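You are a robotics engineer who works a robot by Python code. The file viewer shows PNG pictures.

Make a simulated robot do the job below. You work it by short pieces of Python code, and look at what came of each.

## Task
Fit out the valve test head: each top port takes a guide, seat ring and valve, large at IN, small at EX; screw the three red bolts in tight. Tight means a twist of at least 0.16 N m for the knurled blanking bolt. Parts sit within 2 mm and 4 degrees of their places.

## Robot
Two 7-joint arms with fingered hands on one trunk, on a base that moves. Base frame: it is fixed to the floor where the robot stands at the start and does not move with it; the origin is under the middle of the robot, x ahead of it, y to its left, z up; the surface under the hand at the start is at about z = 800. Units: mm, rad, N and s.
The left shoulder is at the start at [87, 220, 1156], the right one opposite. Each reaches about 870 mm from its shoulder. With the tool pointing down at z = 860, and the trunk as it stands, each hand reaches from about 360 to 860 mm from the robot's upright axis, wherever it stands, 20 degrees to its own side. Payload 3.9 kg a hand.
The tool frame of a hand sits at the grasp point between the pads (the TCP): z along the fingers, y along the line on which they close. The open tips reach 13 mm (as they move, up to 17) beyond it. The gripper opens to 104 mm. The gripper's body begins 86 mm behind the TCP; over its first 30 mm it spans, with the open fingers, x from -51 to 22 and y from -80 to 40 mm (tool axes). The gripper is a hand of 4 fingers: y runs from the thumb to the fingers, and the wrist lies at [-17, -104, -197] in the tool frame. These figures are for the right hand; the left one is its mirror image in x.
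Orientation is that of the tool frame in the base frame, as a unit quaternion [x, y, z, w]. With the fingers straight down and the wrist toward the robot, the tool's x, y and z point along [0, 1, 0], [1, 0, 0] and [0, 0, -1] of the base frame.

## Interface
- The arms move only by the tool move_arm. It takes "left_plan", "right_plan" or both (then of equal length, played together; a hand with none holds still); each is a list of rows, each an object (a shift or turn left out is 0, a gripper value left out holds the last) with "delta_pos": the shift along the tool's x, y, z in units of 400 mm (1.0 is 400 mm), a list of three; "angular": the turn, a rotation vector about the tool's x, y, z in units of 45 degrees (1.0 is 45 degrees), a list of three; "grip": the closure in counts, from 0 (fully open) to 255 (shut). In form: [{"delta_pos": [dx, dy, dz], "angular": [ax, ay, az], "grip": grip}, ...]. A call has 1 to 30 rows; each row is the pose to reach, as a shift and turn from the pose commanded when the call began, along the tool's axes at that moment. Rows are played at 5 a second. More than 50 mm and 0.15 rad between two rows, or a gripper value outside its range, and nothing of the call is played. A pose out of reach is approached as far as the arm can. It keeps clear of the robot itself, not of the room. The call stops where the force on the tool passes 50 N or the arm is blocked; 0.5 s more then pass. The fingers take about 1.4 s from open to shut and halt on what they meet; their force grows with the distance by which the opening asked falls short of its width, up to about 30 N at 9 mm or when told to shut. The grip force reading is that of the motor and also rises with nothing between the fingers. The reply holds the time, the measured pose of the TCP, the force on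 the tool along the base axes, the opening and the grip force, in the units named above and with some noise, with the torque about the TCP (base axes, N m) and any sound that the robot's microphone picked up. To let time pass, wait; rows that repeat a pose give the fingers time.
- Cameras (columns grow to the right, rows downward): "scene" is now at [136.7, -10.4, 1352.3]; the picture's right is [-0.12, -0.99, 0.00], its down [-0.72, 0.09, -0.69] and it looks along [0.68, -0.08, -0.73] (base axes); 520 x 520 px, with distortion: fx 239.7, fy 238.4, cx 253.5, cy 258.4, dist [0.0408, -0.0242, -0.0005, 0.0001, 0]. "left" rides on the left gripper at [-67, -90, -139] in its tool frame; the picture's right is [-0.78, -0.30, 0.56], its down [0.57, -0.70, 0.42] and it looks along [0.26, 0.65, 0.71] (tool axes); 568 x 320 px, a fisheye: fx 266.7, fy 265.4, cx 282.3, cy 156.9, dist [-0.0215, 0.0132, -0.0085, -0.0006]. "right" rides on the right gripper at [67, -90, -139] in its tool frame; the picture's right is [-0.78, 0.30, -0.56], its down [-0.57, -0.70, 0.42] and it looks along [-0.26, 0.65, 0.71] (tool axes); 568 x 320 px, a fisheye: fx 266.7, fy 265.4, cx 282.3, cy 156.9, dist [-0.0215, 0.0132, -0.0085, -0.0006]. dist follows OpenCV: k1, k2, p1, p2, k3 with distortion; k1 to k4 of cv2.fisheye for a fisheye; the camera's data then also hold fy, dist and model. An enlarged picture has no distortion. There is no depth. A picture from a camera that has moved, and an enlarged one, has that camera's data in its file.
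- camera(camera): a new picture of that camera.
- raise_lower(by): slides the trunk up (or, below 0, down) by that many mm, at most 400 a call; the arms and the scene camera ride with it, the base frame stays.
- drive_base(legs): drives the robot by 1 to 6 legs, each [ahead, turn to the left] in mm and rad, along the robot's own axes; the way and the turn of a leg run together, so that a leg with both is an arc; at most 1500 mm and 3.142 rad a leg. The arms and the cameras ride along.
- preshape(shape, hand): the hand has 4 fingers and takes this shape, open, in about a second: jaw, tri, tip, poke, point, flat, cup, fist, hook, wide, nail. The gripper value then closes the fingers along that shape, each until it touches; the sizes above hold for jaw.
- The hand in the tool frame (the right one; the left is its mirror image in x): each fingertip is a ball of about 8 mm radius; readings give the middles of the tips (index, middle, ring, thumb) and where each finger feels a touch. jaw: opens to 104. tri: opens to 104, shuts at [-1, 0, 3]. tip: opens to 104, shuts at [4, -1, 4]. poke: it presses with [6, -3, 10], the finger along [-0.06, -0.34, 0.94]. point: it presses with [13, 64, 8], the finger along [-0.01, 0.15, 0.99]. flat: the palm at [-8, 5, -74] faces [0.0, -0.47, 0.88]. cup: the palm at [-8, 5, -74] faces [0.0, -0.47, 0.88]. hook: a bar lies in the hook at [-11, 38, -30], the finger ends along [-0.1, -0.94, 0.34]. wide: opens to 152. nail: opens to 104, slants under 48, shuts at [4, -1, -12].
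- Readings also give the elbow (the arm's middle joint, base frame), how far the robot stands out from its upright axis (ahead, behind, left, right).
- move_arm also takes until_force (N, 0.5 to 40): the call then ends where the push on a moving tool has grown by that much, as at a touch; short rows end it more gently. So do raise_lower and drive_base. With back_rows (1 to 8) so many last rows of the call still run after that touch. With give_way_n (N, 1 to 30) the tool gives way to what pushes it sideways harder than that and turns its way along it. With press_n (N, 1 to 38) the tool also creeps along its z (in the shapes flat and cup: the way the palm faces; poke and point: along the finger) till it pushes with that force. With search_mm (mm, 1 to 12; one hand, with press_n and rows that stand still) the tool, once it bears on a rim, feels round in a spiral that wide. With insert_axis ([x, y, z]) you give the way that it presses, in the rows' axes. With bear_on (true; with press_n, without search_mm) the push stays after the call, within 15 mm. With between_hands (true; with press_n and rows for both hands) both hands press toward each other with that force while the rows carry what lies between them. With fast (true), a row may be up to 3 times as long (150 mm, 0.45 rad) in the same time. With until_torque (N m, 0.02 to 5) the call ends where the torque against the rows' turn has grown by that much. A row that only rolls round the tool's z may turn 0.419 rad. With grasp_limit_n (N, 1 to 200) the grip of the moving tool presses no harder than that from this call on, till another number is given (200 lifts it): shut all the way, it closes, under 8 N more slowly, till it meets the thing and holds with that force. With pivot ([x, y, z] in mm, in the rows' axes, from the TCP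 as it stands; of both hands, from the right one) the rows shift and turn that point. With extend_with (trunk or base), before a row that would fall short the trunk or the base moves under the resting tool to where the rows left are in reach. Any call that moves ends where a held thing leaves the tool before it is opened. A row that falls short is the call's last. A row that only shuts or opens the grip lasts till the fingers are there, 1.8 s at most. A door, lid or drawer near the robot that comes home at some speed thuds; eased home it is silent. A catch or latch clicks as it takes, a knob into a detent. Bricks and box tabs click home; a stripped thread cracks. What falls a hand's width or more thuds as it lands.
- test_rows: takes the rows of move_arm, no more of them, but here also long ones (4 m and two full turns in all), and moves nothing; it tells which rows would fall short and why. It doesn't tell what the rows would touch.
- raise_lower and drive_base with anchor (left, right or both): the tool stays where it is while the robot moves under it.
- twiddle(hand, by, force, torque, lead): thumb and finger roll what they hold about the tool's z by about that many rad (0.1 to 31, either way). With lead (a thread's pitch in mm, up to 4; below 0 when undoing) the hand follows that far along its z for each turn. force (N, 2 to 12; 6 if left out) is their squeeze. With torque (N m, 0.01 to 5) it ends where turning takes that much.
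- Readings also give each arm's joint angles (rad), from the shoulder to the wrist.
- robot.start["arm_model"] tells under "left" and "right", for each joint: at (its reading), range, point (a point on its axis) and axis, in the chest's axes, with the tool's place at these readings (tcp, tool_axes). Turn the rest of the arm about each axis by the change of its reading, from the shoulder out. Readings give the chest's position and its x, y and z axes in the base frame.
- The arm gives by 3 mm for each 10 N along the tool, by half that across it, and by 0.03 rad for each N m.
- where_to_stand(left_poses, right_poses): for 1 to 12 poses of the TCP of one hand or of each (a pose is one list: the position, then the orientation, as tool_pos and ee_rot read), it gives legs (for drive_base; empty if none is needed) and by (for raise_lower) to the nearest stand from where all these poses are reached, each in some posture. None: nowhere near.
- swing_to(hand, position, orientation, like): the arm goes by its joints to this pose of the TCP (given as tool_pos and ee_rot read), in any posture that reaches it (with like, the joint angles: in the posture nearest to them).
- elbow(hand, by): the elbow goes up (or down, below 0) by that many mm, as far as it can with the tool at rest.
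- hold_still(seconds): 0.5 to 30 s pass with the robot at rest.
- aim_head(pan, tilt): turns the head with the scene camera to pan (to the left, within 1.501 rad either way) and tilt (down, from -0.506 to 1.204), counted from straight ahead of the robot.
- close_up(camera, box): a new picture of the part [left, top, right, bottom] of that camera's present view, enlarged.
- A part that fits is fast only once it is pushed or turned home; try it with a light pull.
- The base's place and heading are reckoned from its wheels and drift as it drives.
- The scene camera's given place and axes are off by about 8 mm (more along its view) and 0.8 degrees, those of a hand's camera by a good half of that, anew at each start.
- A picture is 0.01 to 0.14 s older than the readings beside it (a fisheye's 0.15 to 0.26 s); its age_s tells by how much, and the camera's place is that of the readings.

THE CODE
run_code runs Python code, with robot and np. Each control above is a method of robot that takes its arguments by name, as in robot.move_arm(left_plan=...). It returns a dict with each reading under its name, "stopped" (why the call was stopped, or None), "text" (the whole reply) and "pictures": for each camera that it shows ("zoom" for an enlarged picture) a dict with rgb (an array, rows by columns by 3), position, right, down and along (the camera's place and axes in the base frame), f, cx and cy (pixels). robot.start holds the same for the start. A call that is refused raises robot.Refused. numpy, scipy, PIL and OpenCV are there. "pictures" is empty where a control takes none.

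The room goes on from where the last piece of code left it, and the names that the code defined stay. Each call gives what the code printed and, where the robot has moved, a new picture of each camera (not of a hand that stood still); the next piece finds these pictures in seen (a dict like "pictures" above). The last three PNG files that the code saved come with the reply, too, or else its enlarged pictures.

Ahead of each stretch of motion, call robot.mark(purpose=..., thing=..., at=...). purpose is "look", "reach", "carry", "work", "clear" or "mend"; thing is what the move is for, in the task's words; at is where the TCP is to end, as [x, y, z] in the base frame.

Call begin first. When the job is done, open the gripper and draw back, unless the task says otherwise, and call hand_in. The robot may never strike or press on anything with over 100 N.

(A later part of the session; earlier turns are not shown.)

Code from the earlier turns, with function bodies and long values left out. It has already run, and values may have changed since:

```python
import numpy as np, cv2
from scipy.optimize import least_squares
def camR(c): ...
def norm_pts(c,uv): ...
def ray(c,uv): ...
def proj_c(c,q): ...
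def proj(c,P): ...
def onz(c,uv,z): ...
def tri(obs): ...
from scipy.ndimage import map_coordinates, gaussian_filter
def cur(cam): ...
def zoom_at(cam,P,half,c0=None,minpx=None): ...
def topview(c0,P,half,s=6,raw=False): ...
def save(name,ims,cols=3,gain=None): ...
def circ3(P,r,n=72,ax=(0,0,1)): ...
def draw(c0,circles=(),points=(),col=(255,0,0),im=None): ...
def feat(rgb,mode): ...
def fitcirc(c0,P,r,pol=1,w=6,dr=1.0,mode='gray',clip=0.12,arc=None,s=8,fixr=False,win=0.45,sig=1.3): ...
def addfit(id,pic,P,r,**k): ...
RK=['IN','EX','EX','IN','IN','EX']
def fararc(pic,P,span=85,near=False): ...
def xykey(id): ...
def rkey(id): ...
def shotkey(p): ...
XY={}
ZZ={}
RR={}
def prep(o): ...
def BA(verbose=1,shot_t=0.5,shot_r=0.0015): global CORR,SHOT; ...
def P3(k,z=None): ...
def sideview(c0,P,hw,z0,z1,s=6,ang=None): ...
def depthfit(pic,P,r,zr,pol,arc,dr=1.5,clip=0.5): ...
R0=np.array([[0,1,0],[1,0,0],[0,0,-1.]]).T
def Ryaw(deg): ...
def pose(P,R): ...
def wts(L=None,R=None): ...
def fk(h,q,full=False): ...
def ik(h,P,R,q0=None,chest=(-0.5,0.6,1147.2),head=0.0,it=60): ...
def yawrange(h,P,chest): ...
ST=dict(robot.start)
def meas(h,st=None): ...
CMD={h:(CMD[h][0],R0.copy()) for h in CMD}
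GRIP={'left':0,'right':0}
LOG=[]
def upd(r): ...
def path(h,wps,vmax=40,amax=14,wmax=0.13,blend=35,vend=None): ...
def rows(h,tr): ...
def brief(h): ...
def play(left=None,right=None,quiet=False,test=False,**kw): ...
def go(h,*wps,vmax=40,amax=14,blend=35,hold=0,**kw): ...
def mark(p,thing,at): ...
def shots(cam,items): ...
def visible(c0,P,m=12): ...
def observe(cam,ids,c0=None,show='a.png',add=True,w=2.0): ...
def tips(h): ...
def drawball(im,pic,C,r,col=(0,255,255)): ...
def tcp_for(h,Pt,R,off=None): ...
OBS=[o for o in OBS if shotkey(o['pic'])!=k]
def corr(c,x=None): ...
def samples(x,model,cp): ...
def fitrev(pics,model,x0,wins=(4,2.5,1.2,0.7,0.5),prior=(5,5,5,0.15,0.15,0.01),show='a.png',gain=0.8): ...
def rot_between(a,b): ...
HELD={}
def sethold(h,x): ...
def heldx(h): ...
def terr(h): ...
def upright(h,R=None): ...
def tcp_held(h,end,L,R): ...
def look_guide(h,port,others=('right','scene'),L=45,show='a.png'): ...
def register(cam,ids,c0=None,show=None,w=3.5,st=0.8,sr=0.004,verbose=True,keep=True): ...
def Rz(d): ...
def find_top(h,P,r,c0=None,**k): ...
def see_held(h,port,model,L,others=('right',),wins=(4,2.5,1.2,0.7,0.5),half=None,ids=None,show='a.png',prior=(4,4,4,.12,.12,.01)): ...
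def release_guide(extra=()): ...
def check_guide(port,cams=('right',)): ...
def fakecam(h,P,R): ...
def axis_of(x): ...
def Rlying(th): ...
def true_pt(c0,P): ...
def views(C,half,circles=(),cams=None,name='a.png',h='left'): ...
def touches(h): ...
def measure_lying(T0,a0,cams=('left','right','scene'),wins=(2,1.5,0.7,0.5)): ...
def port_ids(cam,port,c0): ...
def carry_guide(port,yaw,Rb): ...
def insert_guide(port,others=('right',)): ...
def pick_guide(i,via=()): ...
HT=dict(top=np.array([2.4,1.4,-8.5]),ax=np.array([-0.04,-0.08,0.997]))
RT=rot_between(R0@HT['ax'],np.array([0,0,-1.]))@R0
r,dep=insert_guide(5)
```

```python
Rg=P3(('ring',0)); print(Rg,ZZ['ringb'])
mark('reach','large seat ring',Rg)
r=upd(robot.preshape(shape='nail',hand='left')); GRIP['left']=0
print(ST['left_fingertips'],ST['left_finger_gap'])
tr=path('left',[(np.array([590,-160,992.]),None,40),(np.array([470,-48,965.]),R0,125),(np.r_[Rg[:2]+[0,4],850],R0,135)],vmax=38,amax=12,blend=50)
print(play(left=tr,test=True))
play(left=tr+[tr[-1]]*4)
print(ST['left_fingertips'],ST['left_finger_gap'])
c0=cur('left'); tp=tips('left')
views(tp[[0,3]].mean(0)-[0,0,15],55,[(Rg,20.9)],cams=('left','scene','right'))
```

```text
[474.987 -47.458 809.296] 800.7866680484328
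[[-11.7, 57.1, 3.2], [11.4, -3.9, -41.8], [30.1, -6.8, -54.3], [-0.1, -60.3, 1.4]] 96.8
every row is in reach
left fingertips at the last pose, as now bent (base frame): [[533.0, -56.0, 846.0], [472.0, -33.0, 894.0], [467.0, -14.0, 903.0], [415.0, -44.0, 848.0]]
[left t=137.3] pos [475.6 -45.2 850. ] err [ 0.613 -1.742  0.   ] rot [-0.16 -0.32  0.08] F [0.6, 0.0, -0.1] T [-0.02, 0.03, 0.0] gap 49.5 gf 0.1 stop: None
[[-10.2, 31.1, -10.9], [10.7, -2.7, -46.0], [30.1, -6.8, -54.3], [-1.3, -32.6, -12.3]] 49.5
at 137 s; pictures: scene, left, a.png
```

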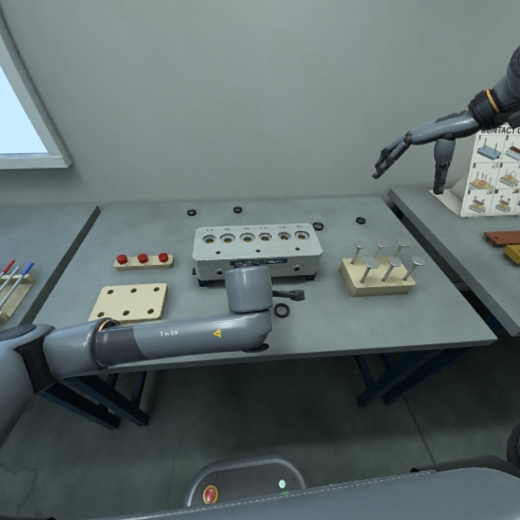

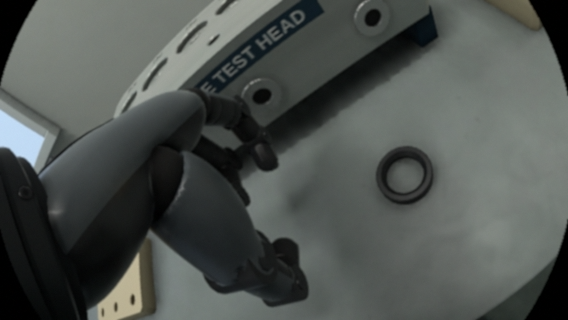

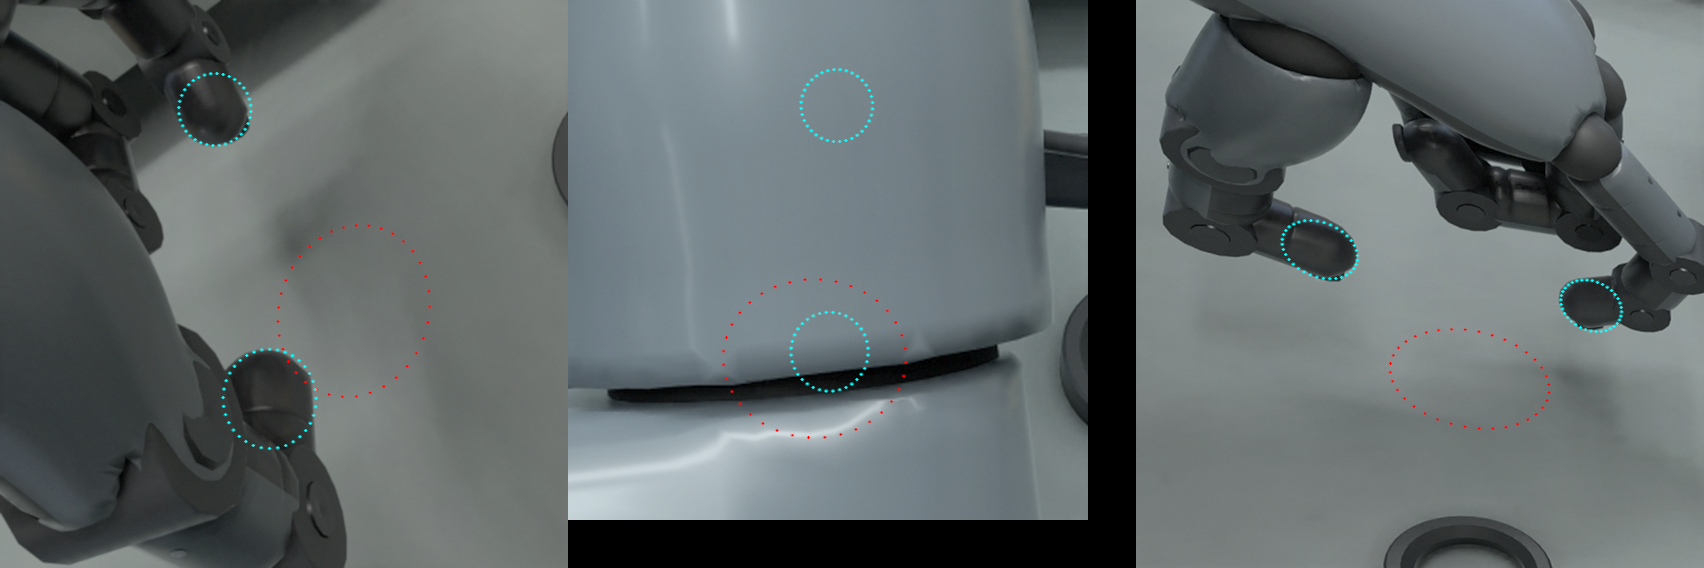

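```python
print(LOG[-1]['text'][-330:])
c0=cur('left'); cs=register('scene',[('port',3),('port',4),('port',5),('hole',2),('bolt',1)],keep=False); cr=register('right',[('port',3),('port',4),('port',5),('hole',1),('hole',2)],keep=False)
Pn=onz(corr(c0),(405,172),ZZ['ring'])[0]; print(Pn)
OBS=[o for o in OBS if xykey(o['id'])!=('ring',0)]
XY['ring',0]=Pn[:2]
f1=observe('left',[('ring',0),('ringb',0)],c0,w=6,add=False,show=None)
f2=observe('right',[('ring',0),('ringb',0),('ring',3),('ring',4),('valve',0),('valve',3)],cr,w=6,add=False,show=None)
f3=observe('scene',[('ring',0),('ring',1),('ring',2),('ring',5),('bolt',0),('bolt',2),('valve',2),('valve',5)],cs,w=6,add=False,show=None)
save('a.png',[f['vis'] for f in f1+f2+f3],6,gain=0.7)
```

```text
joints allow a turn about the tool's z of: [4.538, -1.222]
trunk travel left (down, up): [-601.0, 339.0]
robot x, y, heading: [3.4, 0.6, 0.001]
stands out: [654.0, 235.0, 369.0, 556.0]
chest position: [-0.7, 0.4, 1147.6]
chest axes: [[1.0, 0.0, -0.0002], [0.0, 1.0, 0.0002], [0.0002, -0.0002, 1.0]]
head pan, tilt: [-0.119, 0.815]
 reg scene [ 0.01 -0.   -0.02] [ 0.  0. -0.] {'p3': 0.2, 'p4': 0.2, 'p5': 0.5, 'h2': 0.4, 'b1': 0.1}
 reg right [-0.01  0.04 -0.03] [ 0.1  0.1 -0.1] {'p3': 0.2, 'p4': 0.1, 'p5': 0.0, 'h1': 0.4, 'h2': 0.2}
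[ 468.331 -125.752  809.296]
left ('ring', 0) d [0.04 0.99] dr -0.01 n 72
left ('ringb', 0) d [-0.13  0.94] dr -0.0 n 61
right ('ring', 0) d [0.14 0.43] dr 0.1 n 72
right ('ringb', 0) d [0.05 0.86] dr 0.2 n 70
right ('ring', 3) d [0.01 0.17] dr 0.01 n 72
right ('ring', 4) d [0.02 0.23] dr 0.02 n 72
right ('valve', 0) d [-0.03  0.03] dr -0.05 n 72
right ('valve', 3) d [ 0.06 -0.  ] dr -0.14 n 72
scene ('ring', 0) d [-0.3   0.61] dr 0.06 n 72
scene ('ring', 1) d [0.3 0.1] dr -0.08 n 67
scene ('ring', 2) d [0.35 0.03] dr -0.09 n 67
scene ('ring', 5) d [ 0.37 -0.32] dr -0.07 n 67
scene ('bolt', 0) d [-0.19 -0.01] dr 0.02 n 57
scene ('bolt', 2) d [-0.19 -0.1 ] dr 0.01 n 53
scene ('valve', 2) d [ 0.28 -0.03] dr 0.5 n 55
scene ('valve', 5) d [ 0.18 -0.16] dr 0.45 n 63
at 137 s; pictures: a.png
```

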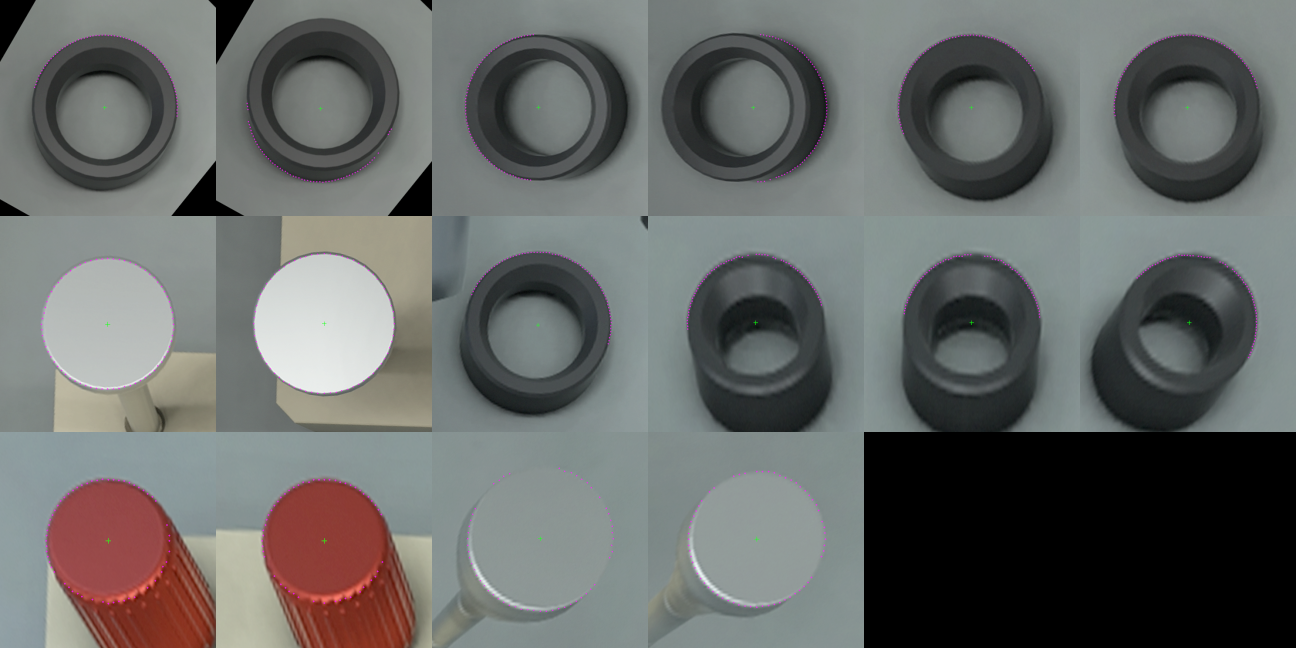

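```python
XY['ring',0]=np.array([468.4,-125.0]); Rg=P3(('ring',0))
NP={'left':np.array([-5.6,-0.8,-11.6]),'right':np.array([5.6,-0.8,-11.6])}
mark('reach','large seat ring',Rg-[0,0,10])
tgt=Rg-R0@NP['left']
tr=path('left',[(tgt+[0,10,38],R0,135),(tgt+[0,0,19],R0,135)],vmax=30,amax=12,blend=20)
print(play(left=tr,test=True))
play(left=tr+[tr[-1]]*4)
c0=cur('left')
f1=observe('left',[('ring',0)],c0,w=6,add=False,show=None)
tp=tips('left'); print(tp[[0,3]],tp[[0,3]].mean(0),f1[0]['P'])
cr=register('right',[('port',3),('port',4),('port',5),('hole',1),('hole',2)],keep=False)
views(Rg+[0,0,8],55,[(Rg,20.9)],cams=('left','right'))
```

```text
every row is in reach
left fingertips at the last pose, as now bent (base frame): [[500.0, -130.0, 827.0], [466.0, -109.0, 862.0], [462.0, -90.0, 870.0], [436.0, -121.0, 828.0]]
[left t=139.4] pos [ 468.6 -120.6  816.9] err [-0.6   -1.2    0.204] rot [0.   0.   0.16] F [0.6, 0.3, -0.7] T [0.0, 0.02, 0.0] gap 49.5 gf 0.0 stop: None
left ('ring', 0) d [0.31 0.08] dr 0.06 n 71
[[ 499.729 -130.712  827.8  ]
 [ 436.004 -121.992  829.2  ]] [ 467.866 -126.352  828.5  ] [ 468.711 -124.922  809.296]
 reg right [-0.01  0.04 -0.03] [ 0.1  0.1 -0.1] {'p3': 0.2, 'p4': 0.1, 'p5': 0.0, 'h1': 0.4, 'h2': 0.2}
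at 139 s; pictures: scene, left, a.png
```

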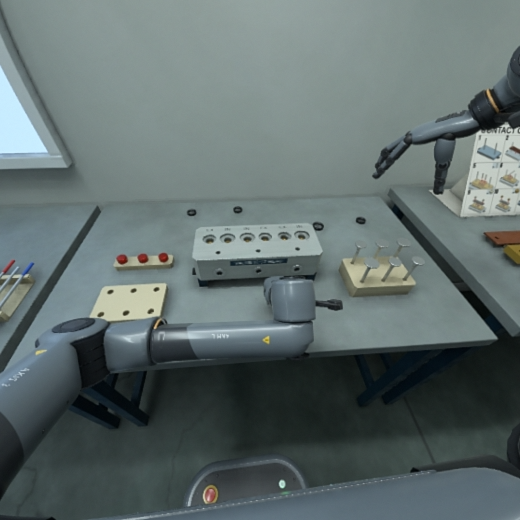

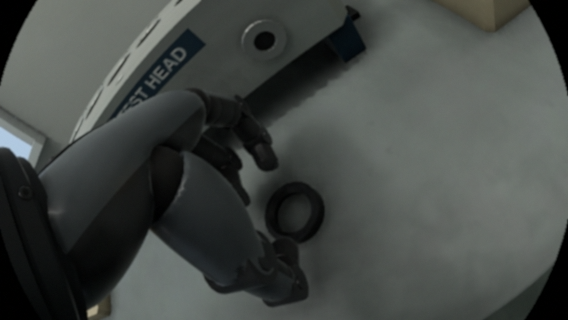

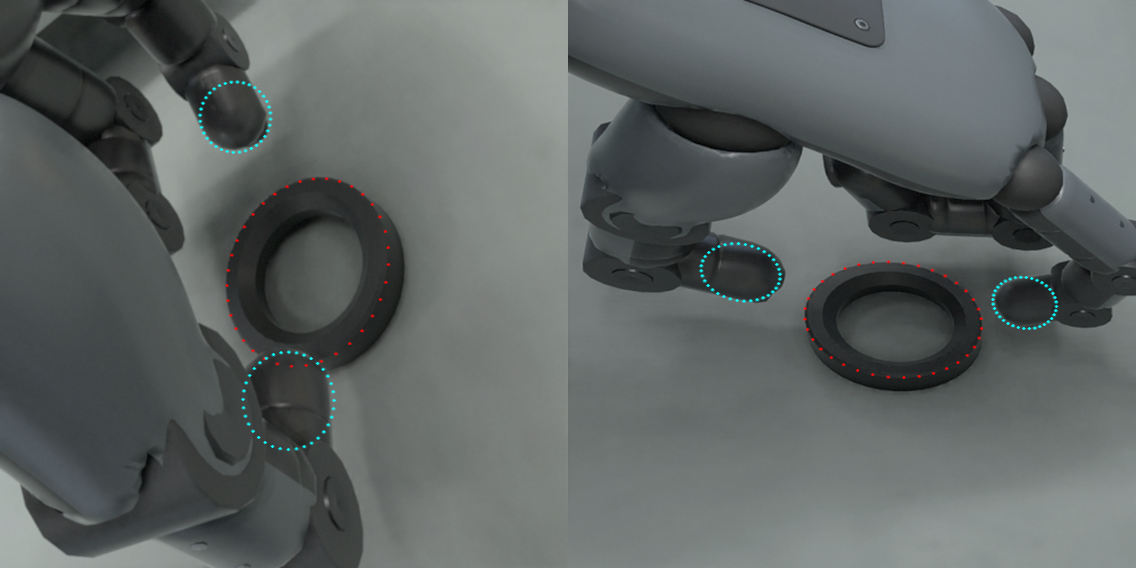

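```python
d=f1[0]['P']-tp[[0,3]].mean(0); P=CMD['left'][0]+[d[0],d[1],0]
tr=[(P-[0,0,z],R0,g) for z,g in ((4,137),(9,139),(13,140),(16,140),(18,140),(20,140),(22,140),(23,140))]
r=play(left=tr,until_force=3); print(r.get('left_touch'),ST['left_fingertips'],tips('left')[[0,3]])
CMD['left']=(CMD['left'][0],R0) if not r['stopped'] else CMD['left']
P,R=CMD['left']
r=play(left=[(P,R,255)]*3,grasp_limit_n=6,press_n=3); print(r['text'][-420:]); print(r.get('left_touch'),ST['left_fingertips'],tips('left')[[0,3]])
cr=register('right',[('port',3),('port',4),('port',5),('hole',1),('hole',2)],keep=False)
views(Rg,45,[(Rg,20.9)],cams=('left','right'))
```

```text
[left t=141.4] pos [ 469.8 -118.9  796.3] err [0. 0. 0.] rot [0. 0. 0.] F [0.8, -0.3, 1.5] T [0.01, -0.02, -0.03] gap 47.3 gf 0.1 stop: stopped in row 7 (left hand): the force on the tool changed by as much as was asked; the commanded pose now lies on the row's line, as far along as the tool got
[[-14.0, 26.3, -2.7], None, None, None] [[-10.5, 30.4, -11.5], [10.7, -2.7, -46.0], [30.1, -6.8, -54.3], [-1.5, -33.5, -13.7]] [[ 500.197 -129.314  807.886]
 [ 436.266 -120.495  809.905]]
[left t=142.8] pos [ 471.2 -118.8  794.8] err [0. 0. 0.] rot [0. 0. 0.] F [-0.8, 0.6, 2.7] T [-0.03, -0.05, 0.01] gap 37.2 gf 6.0 stop: None
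899, 1.599, -0.497, 1.644, 2.0, -1.325, -0.429]
right_elbow: [173.0, -496.2, 1204.1]
left joints allow a turn about the tool's z of: [4.363, -0.698]
trunk travel left (down, up): [-600.0, 340.0]
robot x, y, heading: [3.4, 0.6, 0.001]
stands out: [653.0, 235.0, 308.0, 556.0]
chest position: [-1.0, 0.6, 1147.8]
chest axes: [[1.0, 0.0001, 0.0001], [-0.0001, 1.0, 0.0], [-0.0001, 0.0, 1.0]]
head pan, tilt: [-0.119, 0.815]
[[-9.1, 19.1, -10.5], None, None, [-2.1, -21.5, -11.0]] [[-8.8, 25.1, -11.7], [11.1, -2.8, -51.9], [30.6, -7.0, -59.5], [-0.2, -27.7, -12.6]] [[ 496.292 -127.529  806.571]
 [ 443.465 -119.078  807.322]]
 reg right [-0.01  0.04 -0.03] [ 0.1  0.1 -0.1] {'p3': 0.1, 'p4': 0.2, 'p5': 0.1, 'h1': 0.4, 'h2': 0.2}
at 143 s; pictures: scene, left, a.png
```

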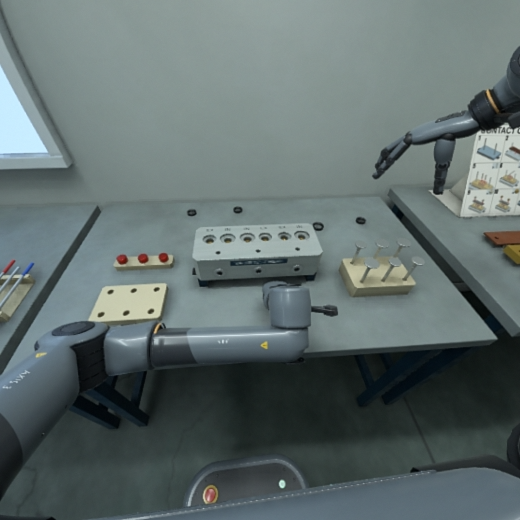

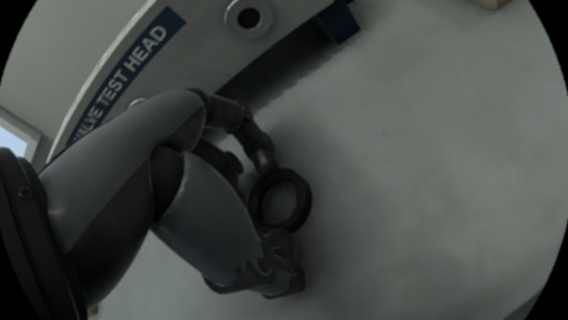

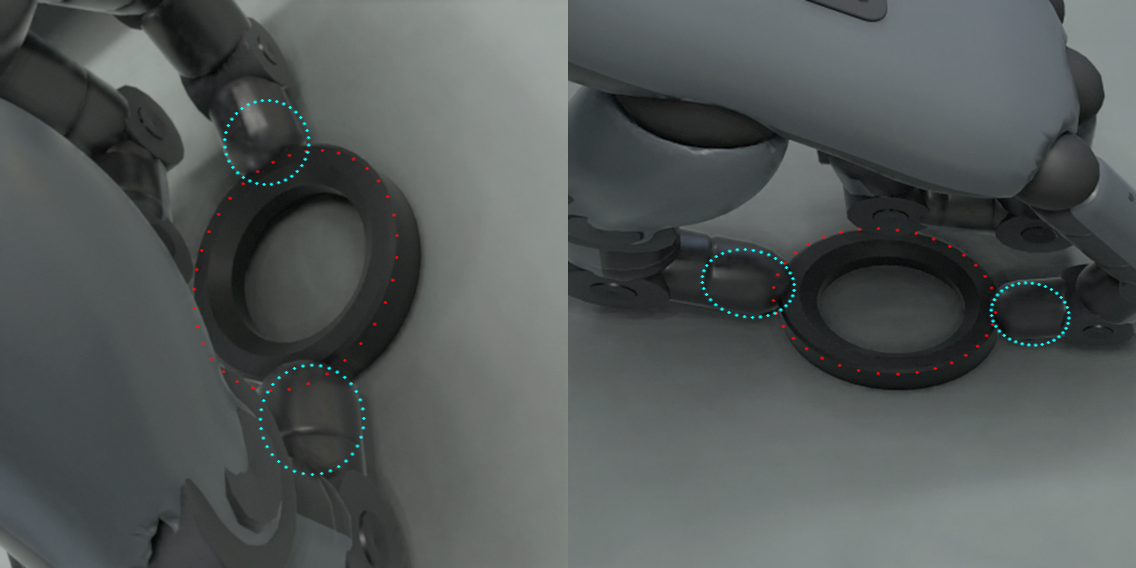

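```python
for j in (3,5):
    pics_=[o['pic'] for o in OBS if o['id']==('ring',j)]
    pic=pics_[0] if j==3 else [o['pic'] for o in OBS if o['id']==('ring',5) and o['pic']['cam']=='left'][0]
    if j==3: pic=[o['pic'] for o in OBS if o['id']==('ring',3) and o['pic']['cam']=='right'][1]
    P=P3(('ring',j)); ro=RR['ring',RK[j]]; zt=ZZ['ring']
    print(j,'inner near top',depthfit(pic,P,ro-6.3,(zt-4,zt+1.5),-1,fararc(pic,P,60,near=True),dr=1.5),'inner far bottom',depthfit(pic,P,ro-6.3,(zt-10.5,zt-7),-1,fararc(pic,P,60),dr=1.5))
HELD['left']=dict(top=R0.T@(np.array([469.7,-124.3,ZZ['ring']])-meas('left')[0])+[0,0,1.0],ax=np.array([0,0,1.])); print(HELD)
Pp=P3(('port',1)); Pn,R=CMD['left']; RL=8.6
hov=tcp_held('left',Pp+[0,0,9],RL,R0)
mark('carry','large seat ring',hov-[0,0,9])
tr=[(Pn+[0,0,z],R0,255) for z in (3,9,17)]
sv=CMD['left']; CMD['left']=(tr[-1][0],R0); GRIP['left']=255
tr+=path('left',[(np.r_[Pn[:2],962],),(hov+[-25,-18,22],),(hov,)],vmax=35,amax=12,blend=40); CMD['left']=sv
r=play(left=tr+[tr[-1]]*4); print(r.get('left_touch'))
c0=cur('left'); cr=cur('right'); Pt=heldx('left')[:3]
save('a.png',[zoom_at('left',Pt-[0,0,8],40,c0)['rgb'],zoom_at('right',Pt-[0,0,8],40,cr)['rgb'],zoom_at('scene',Pt-[0,0,8],40)['rgb']],gain=0.7)
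```

```text
3 inner near top [  0.487 806.796  13.876] inner far bottom [  0.396 802.096  13.176]
5 inner near top [  0.437 807.796  11.531] inner far bottom [  0.499 800.796  11.231]
{'left': {'top': array([ -5.5  ,  -1.5  , -13.496]), 'ax': array([0., 0., 1.])}}
[left t=147.1] pos [643.2  10.1 922.9] err [-0.78   0.145 -1.357] rot [0.   0.   0.16] F [-0.2, 0.6, -0.8] T [0.02, 0.02, -0.05] gap 36.2 gf 6.1 stop: None
[[-8.3, 18.0, -12.1], None, None, [-1.0, -21.5, -12.9]]
at 147 s; pictures: scene, left, a.png
```

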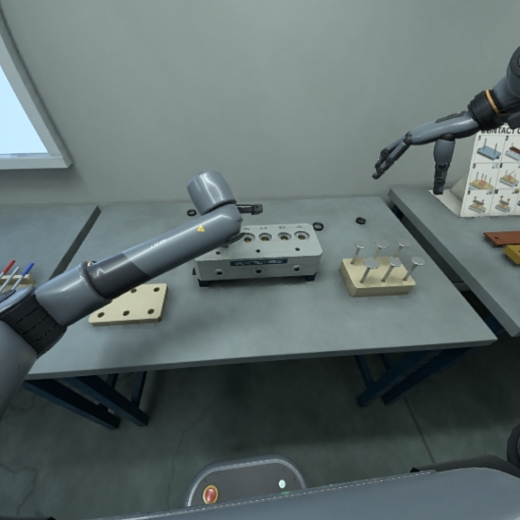

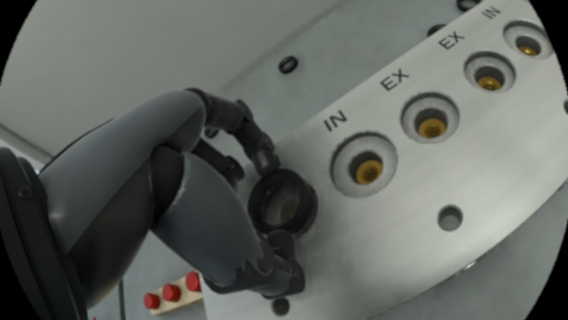

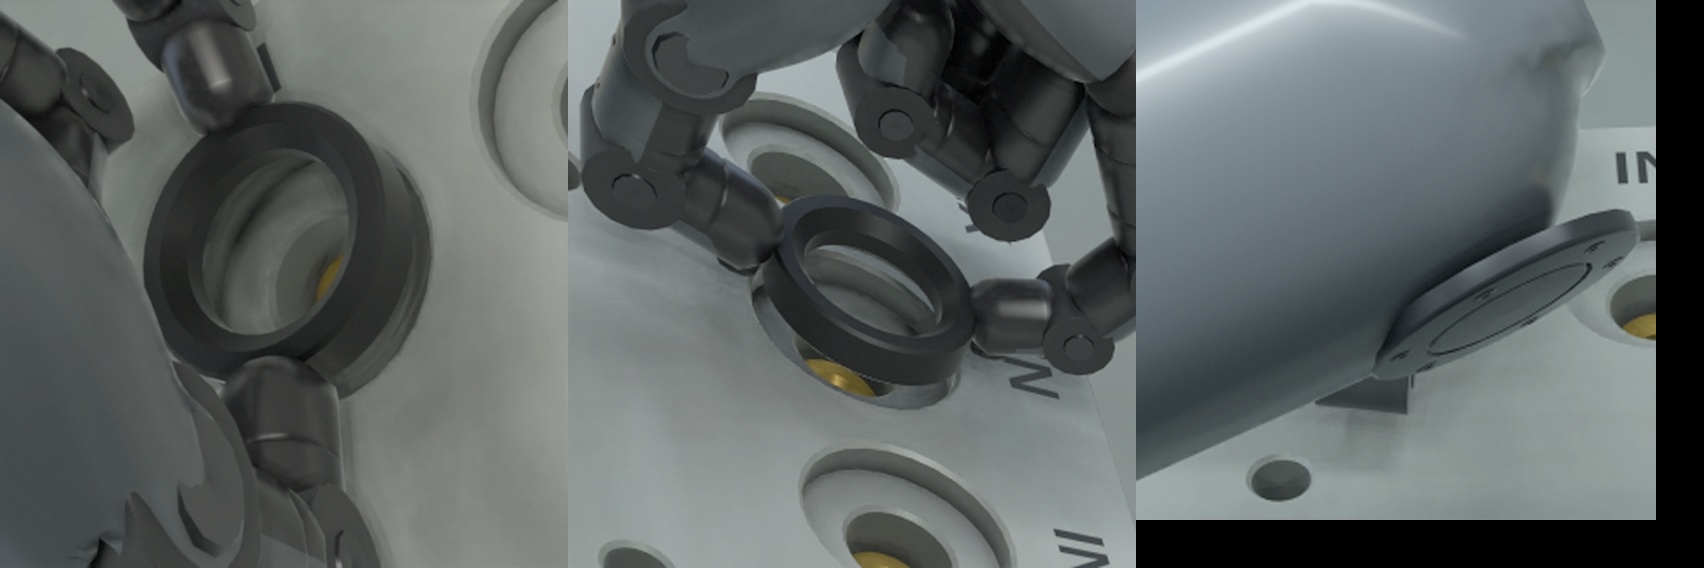

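```python
def ringmodel(kind,ri=None,si=3.2):
    ro=20.9 if kind=='IN' else 17.8; ri=ri or ro-6.5
    return [dict(t='circ',s=0.3,r=ro,arc='far',pol=1,thr=0.25,span=85,n=24),
            dict(t='circ',s=8.6,r=ro,arc='near',pol=1,thr=0.25,span=85,n=24),
            dict(t='circ',s=si,r=ri,arc='all',pol=-1,thr=0.2,n=36)]
def port_ids(cam,port,c0,h='left'):
    free=[j for j in range(6) if j not in FILLED and j!=port]
    if cam==h:
        sg=1 if h=='left' else -1
        cand=[('port',j) for j in free if 0<(j-port)*sg<=3]+[('hole',j) for j in range(3) if -150<(XY['hole',j][1]-XY['port',port][1])*sg<10]
    else:
        sg=1 if cam=='right' else -1
        cand=[('port',j) for j in free if (j-port)*sg>0]+[('hole',j) for j in range(3)]
    return [k for k in cand if visible(c0,P3(k),15)]
FILLED=set()
for ri,si in ((14.4,3.2),(14.0,3.5),(14.8,2.8)):
    x,stats=see_held('left',1,ringmodel('IN',ri,si),RL,half=36,wins=(3,2,1.2,0.7,0.5))
```

```text
reg left [-0.02  0.51 -0.3 ] [-0.3  1.4  0.4] {'p2': 0.9, 'p3': 2.7, 'p4': 6.6, 'h1': 0.7}
 reg right [-0.04  0.04 -0.03] [ 0.  -0.  -0.1] {'p3': 0.2, 'p4': 0.1, 'p5': 0.1, 'h0': 0.7, 'h1': 0.5, 'h2': 0.1}
 part [641.907   2.804 935.895   0.005   0.028   0.   ] moved [ 0.207 -1.796 -0.501  0.005  0.028] ['39/84', '45/84'] end-port [-0.532 -1.408  7.145]
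 reg left [-0.02  0.51 -0.3 ] [-0.3  1.4  0.4] {'p2': 1.0, 'p3': 2.6, 'p4': 6.5, 'h1': 0.7}
 reg right [-0.04  0.04 -0.03] [ 0.  -0.  -0.1] {'p3': 0.2, 'p4': 0.1, 'p5': 0.1, 'h0': 0.7, 'h1': 0.5, 'h2': 0.1}
 part [641.902   2.795 935.969   0.002   0.029   0.   ] moved [ 0.202 -1.805 -0.427  0.002  0.029] ['32/84', '44/84'] end-port [-0.56  -1.408  7.219]
 reg left [-0.03  0.51 -0.3 ] [-0.3  1.4  0.4] {'p2': 0.9, 'p3': 2.6, 'p4': 6.5, 'h1': 0.7}
 reg right [-0.04  0.04 -0.03] [ 0.  -0.  -0.1] {'p3': 0.2, 'p4': 0.1, 'p5': 0.1, 'h0': 0.7, 'h1': 0.5, 'h2': 0.2}
 part [641.973   2.735 935.902   0.006   0.02    0.   ] moved [ 0.273 -1.865 -0.494  0.006  0.02 ] ['34/84', '42/84'] end-port [-0.451 -1.548  7.151]
at 147 s; pictures: a.png
```

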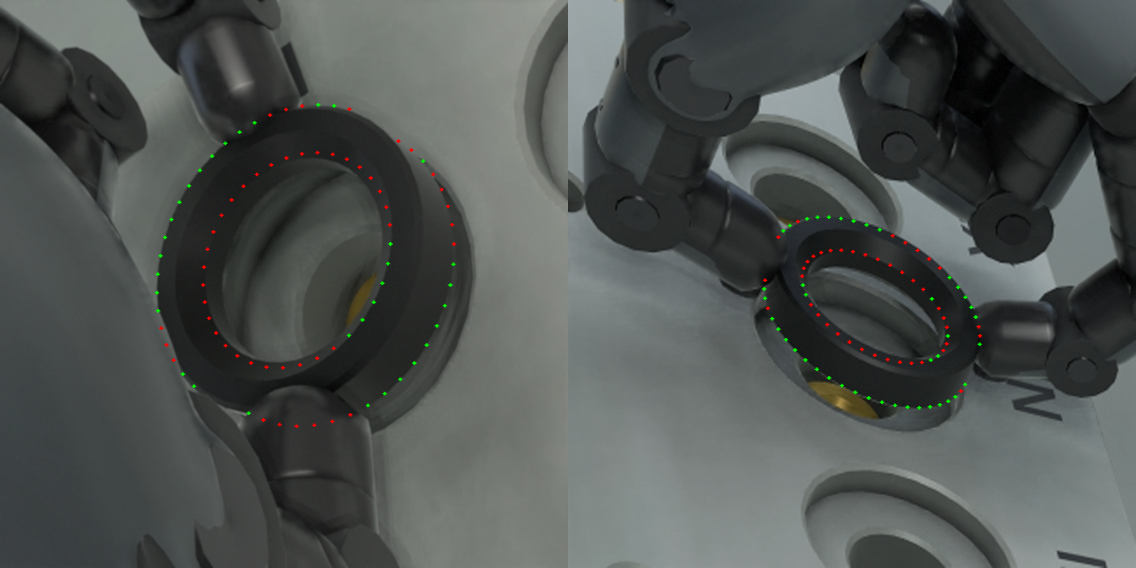

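```python
ks={shotkey(cur('left')),shotkey(cur('right'))}; OBS=[o for o in OBS if shotkey(o['pic']) not in ks]
c0=register('left',[('port',2),('port',3),('port',4),('hole',1)],show='b.png',keep=False)
cr=register('right',[('port',3),('port',4),('port',5),('hole',1),('hole',2)],keep=False)
pl=zoom_at('left',x[:3]-[0,0,4],33,c0); pr=zoom_at('right',x[:3]-[0,0,4],33,cr)
for ri in (13.2,13.6,14.0):
    for si in (3.5,4.2,4.9):
        y,sd,stats,_=fitrev([pl,pr],ringmodel('IN',ri,si),x,wins=(1.2,0.7,0.5),show=None); print(ri,si,y,stats)
```

```text
reg left [-0.03  0.52 -0.3 ] [-0.3  1.4  0.5] {'p2': 0.9, 'p3': 2.6, 'p4': 6.5, 'h1': 0.7}
 reg right [-0.02  0.04 -0.03] [ 0.1  0.1 -0.1] {'p3': 0.2, 'p4': 0.1, 'p5': 0.1, 'h1': 0.4, 'h2': 0.1}
13.2 3.5 [641.713   2.226 936.519   0.      0.022   0.   ] ['28/84', '41/84']
13.2 4.2 [641.808   2.685 936.079   0.001   0.025   0.   ] ['33/84', '40/84']
13.2 4.9 [641.993   3.106 935.479   0.018   0.004   0.   ] ['38/84', '46/84']
13.6 3.5 [641.791   2.776 936.055   0.001   0.025   0.   ] ['31/84', '38/84']
13.6 4.2 [641.762   2.676 936.111   0.001   0.028   0.   ] ['30/84', '41/84']
13.6 4.9 [642.05    3.062 935.533   0.019   0.002   0.   ] ['34/84', '37/84']
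14.0 3.5 [641.797   2.65  936.135  -0.001   0.03    0.   ] ['29/84', '46/84']
14.0 4.2 [641.808   2.692 936.095   0.002   0.026   0.   ] ['32/84', '42/84']
14.0 4.9 [641.791   2.667 936.125   0.001   0.026   0.   ] ['28/84', '42/84']
at 147 s; pictures: b.png
```

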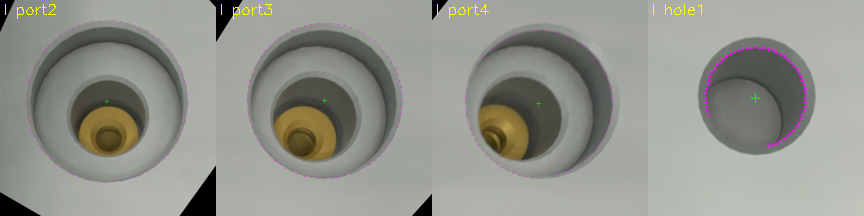

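```python
def fittmpl(c0,P,rings,r0,w=3.5,s=8,win=0.35):
    """rings: (r,dz,pol,arc or None,clip)"""
    P=np.array(P,float); half=np.ceil(max(t[0] for t in rings)+w+4)
    im=topview(c0,P,half,s); g=gaussian_filter(feat(im,'gray'),1.3); gi,gj=np.gradient(g); gi*=s; gj*=s
    valid=cv2.erode((im.sum(2)>0).astype('f4'),np.ones((9,9))); gi*=valid; gj*=valid
    cp=corr(c0)['position']; ctr=(im.shape[0]-1)/2; pts=[];us=[];pol=[];clip=[]
    for r,dz,p,arc,cl in rings:
        a=np.linspace(0,2*np.pi,60,endpoint=False) if arc is None else np.radians(np.linspace(arc[0],arc[1],30))
        u=np.c_[np.cos(a),np.sin(a)]; W=np.c_[P[:2]+r*u,np.full(len(a),P[2]+dz)]
        W=cp+(W-cp)*((P[2]-cp[2])/(W[:,2]-cp[2]))[:,None]
        pts.append(W[:,:2]-P[:2]); us.append(u); pol+=[p]*len(a); clip+=[cl]*len(a)
    pts=np.concatenate(pts); us=np.concatenate(us); pol=np.array(pol); clip=np.array(clip)
    def G(Q):
        I=ctr-Q[...,0]*s; J=ctr-Q[...,1]*s
        return -(map_coordinates(gi,[I,J],order=1)*us[:,0]+map_coordinates(gj,[I,J],order=1)*us[:,1])*pol
    o=np.arange(-w,w+.01,.2); O=np.stack(np.meshgrid(o,o,indexing='ij'),-1)
    sc=np.clip(G(O[:,:,None,:]+pts)/clip,-1,1).mean(-1); k=np.unravel_index(sc.argmax(),sc.shape); x=np.r_[O[k],0.]
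    t=np.arange(-win,win+.001,.025)
    for it in range(3):
        Q=x[:2]+pts*(1+x[2]); v=G(Q+t[:,None,None]*us); k=v.argmax(0); ok=(k>0)&(k<len(t)-1)&(v.max(0)>clip*0.4)
        E=Q+t[k][:,None]*us
        if ok.sum()<10: break
        x=least_squares(lambda y:np.r_[((y[:2]+pts*(1+y[2])-E)*us).sum(1)[ok],y[2]*10],x,loss='soft_l1',f_scale=0.05).x
    good=ok&(np.abs(((x[:2]+pts*(1+x[2])-E)*us).sum(1))<0.2); vis=im.copy()
    for q in E[good]: cv2.circle(vis,(int(round(ctr-q[1]*s)),int(round(ctr-q[0]*s))),2,(255,0,255),-1)
    Cn=P+[x[0],x[1],0]
    return dict(P=Cn,r=r0*(1+x[2]),n=int(72*good.mean()),pic=c0,cuv=proj(corr(c0),Cn)[0],vis=cv2.resize(vis,(216,216),interpolation=cv2.INTER_AREA))
_obs0=observe
def observe(cam,ids,c0=None,show='a.png',add=True,w=2.0):
    c0=c0 or cur(cam); out=[]
    for id in ids:
        t=id[0]
        if t not in('port','hole'): out+=_obs0(cam,[id],c0,None,False,w); continue
        P=P3(id); r=RR[rkey(id)]
        if not visible(c0,P,5): continue
        pic=zoom_at(cam,P,r+10,c0)
        T=[(r,0,1,None,0.06),(r-1.0,-1.0,1,fararc(pic,P,70),0.3)] if t=='port' else [(r+1.0,1.0,1,None,0.08),(r,0,1,fararc(pic,P,80),0.4)]
        f=fittmpl(pic,P,T,r,w=w); f['id']=id; f['cpos']=corr(pic)['position']; out.append(f)
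        print(cam,id,'d',(f['P']-P)[:2].round(2),'dr',round(f['r']-r,2),'n',f['n'])
    if show and out: save(show,[f['vis'] for f in out],6,gain=0.8)
    if add: OBS.extend([f for f in out if f['n']>=40])
    return out
c0=register('left',[('port',2),('port',3),('port',4),('hole',1)],keep=False)
upd(robot.hold_still(seconds=0.5)); brief('left')
c0=register('left',[('port',2),('port',3),('port',4),('hole',1)],show='b.png',keep=False)
cr=register('right',[('port',3),('port',4),('port',5),('hole',1),('hole',2)],keep=False)
pl=zoom_at('left',x[:3]-[0,0,4],33,c0); pr=zoom_at('right',x[:3]-[0,0,4],33,cr)
M=ringmodel('IN')[:2]
x,sd,stats,_=fitrev([pl,pr],M,x,wins=(2,1.2,0.7,0.5)); print(x,sd,stats)
for pic in (pl,pr): print(depthfit(pic,x[:3],14,(x[2]-7,x[2]-1.5),-1,(0,360),dr=1.5,clip=0.3),x[2])
```

```text
reg left [-0.13  0.15  0.02] [0.8 0.8 0.3] {'p2': 0.5, 'p3': 0.2, 'p4': 0.2, 'h1': 0.2}
[left t=147.6] pos [643.2  10.1 923. ] err [-0.78   0.145 -1.257] rot [0.   0.   0.16] F [-0.1, 0.4, -0.2] T [-0.02, 0.0, 0.0] gap 36.2 gf 5.9 stop: None
 reg left [-0.12  0.15  0.02] [0.7 0.8 0.2] {'p2': 0.5, 'p3': 0.2, 'p4': 0.2, 'h1': 0.2}
 reg right [-0.    0.06 -0.04] [ 0.   0.2 -0.2] {'p3': 0.4, 'p4': 0.2, 'p5': 0.1, 'h1': 0.3, 'h2': 0.5}
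[642.071   2.807 936.056   0.013   0.028   0.   ] [0.137 0.176 0.212 0.009 0.008 0.01 ] ['27/48', '37/48']
[  0.189 933.756  14.1  ] 936.0555182996875
[  0.176 929.856  13.9  ] 936.0555182996875
at 148 s; pictures: scene, b.png, a.png
```

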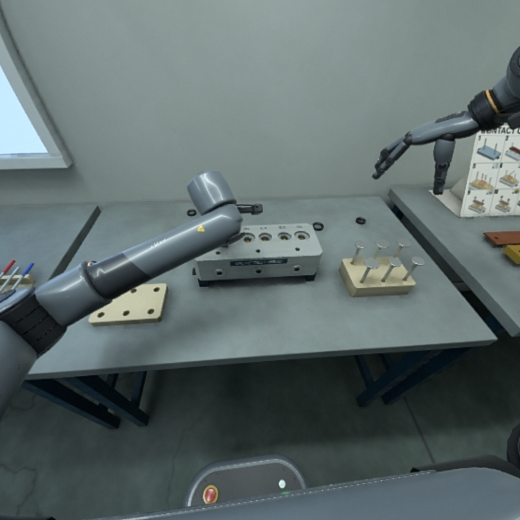

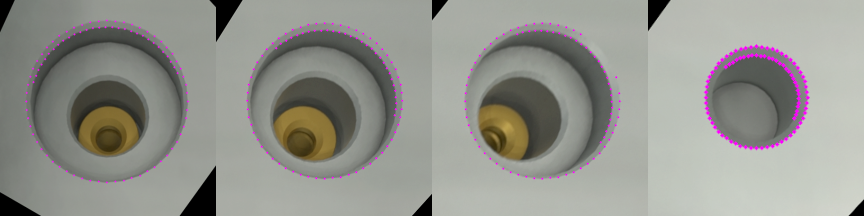

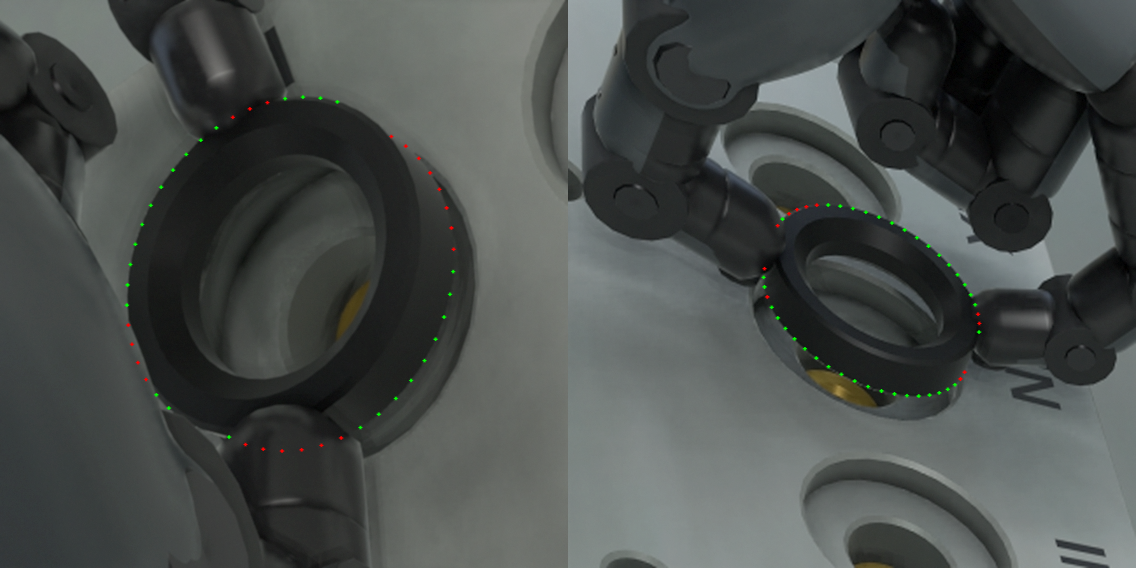

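```python
def ringmodel(kind):
    ro=20.9 if kind=='IN' else 17.75
    return [dict(t='circ',s=0.3,r=ro,arc='far',pol=1,thr=0.25,span=85,n=28),
            dict(t='circ',s=8.7,r=ro,arc='near',pol=1,thr=0.25,span=85,n=28)]
sethold('left',x); h='left'; port=1; Pp=P3(('port',port))
R1=upright(h); e=terr(h)
B=tcp_held(h,Pp+[0,0,3.5],RL,R1)-e*[1,1,0.7]
play(left=[((B+CMD[h][0])/2+np.r_[(B-CMD[h][0])[:2]/2,0],R1,255)]+[(B,R1,255)]*4)
x,stats=see_held('left',1,ringmodel('IN'),RL,half=33,wins=(2,1.2,0.7,0.5),prior=(2,2,2,.02,.02,.01))
```

```text
held {'top': array([ -7.293,  -1.129, -13.056]), 'ax': array([0.028, 0.013, 1.   ])}
[left t=148.7] pos [643.3  13.  916.6] err [-0.916  1.762 -3.267] rot [ 0.21  0.29 -0.33] F [0.0, 0.2, -0.9] T [0.0, 0.01, 0.02] gap 36.2 gf 6.0 stop: None
 reg left [ 0.19  0.08 -0.13] [-0.5 -0.4 -0.5] {'p2': 0.3, 'p3': 0.3, 'p4': 0.3, 'h1': 0.2}
 reg right [-0.02  0.07 -0.03] [-0.1  0.3 -0.2] {'p2': 0.2, 'p3': 0.3, 'p4': 0.3, 'p5': 0.0, 'h0': 0.5, 'h1': 0.4, 'h2': 0.6}
 part [641.832   5.797 931.717  -0.003  -0.005   0.   ] moved [-0.512 -0.275  1.851 -0.003 -0.005] ['30/56', '39/56'] end-port [-0.673  1.302  2.964]
at 149 s; pictures: scene, left, a.png
```

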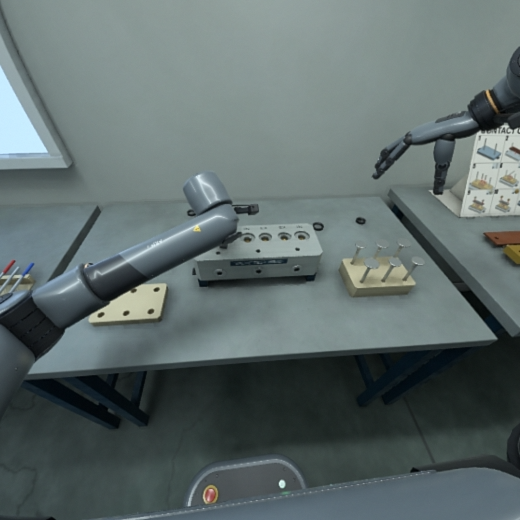

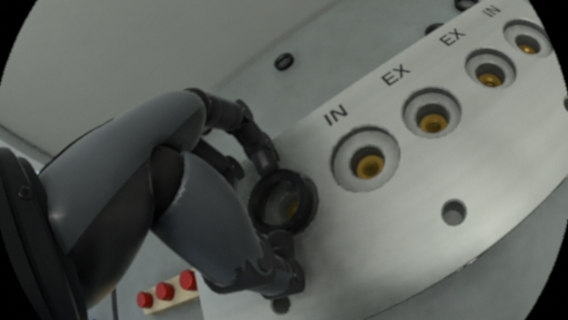

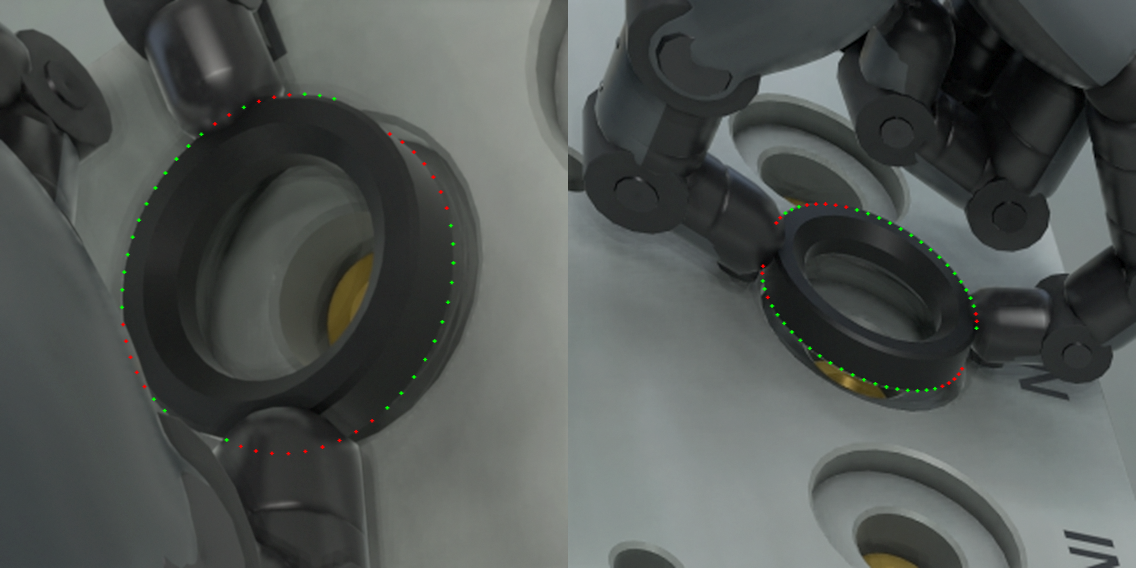

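```python
d=Pp-(x[:3]+axis_of(x)*RL); P,R1=CMD['left']; sethold('left',x)
B=P+[d[0]*0.9,d[1]*0.9,-2.0]
r=play(left=[(B+[0,0,1],R1,255)]+[(B,R1,255)]*4); print(r.get('left_touch'))
x,stats=see_held('left',1,ringmodel('IN'),RL,half=33,wins=(2,1.2,0.7,0.5),prior=(2,2,2,.02,.02,.01))
```

```text
held {'top': array([ -7.618,  -1.665, -14.891]), 'ax': array([0.023, 0.01 , 1.   ])}
[left t=149.8] pos [644.1  10.5 917.7] err [-0.721  0.433 -0.167] rot [ 0.21  0.29 -0.33] F [0.1, -0.1, -0.1] T [0.01, 0.04, -0.02] gap 36.2 gf 5.7 stop: None
[[-7.9, 19.0, -12.7], None, None, [-1.2, -21.9, -13.5]]
 reg left [ 0.09 -0.01 -0.02] [-1.1  0.3 -0.1] {'p2': 0.3, 'p3': 0.3, 'p4': 0.4, 'h1': 0.3}
 reg right [-0.01  0.07 -0.04] [-0.1 -0.  -0.1] {'p2': 0.2, 'p3': 0.3, 'p4': 0.2, 'p5': 0.0, 'h0': 0.5, 'h1': 0.5, 'h2': 0.3}
 part [643.288   4.549 930.894  -0.001   0.001   0.   ] moved [ 0.655  1.253 -1.923  0.002  0.005] ['32/56', '40/56'] end-port [0.801 0.101 2.141]
at 150 s; pictures: scene, a.png
```

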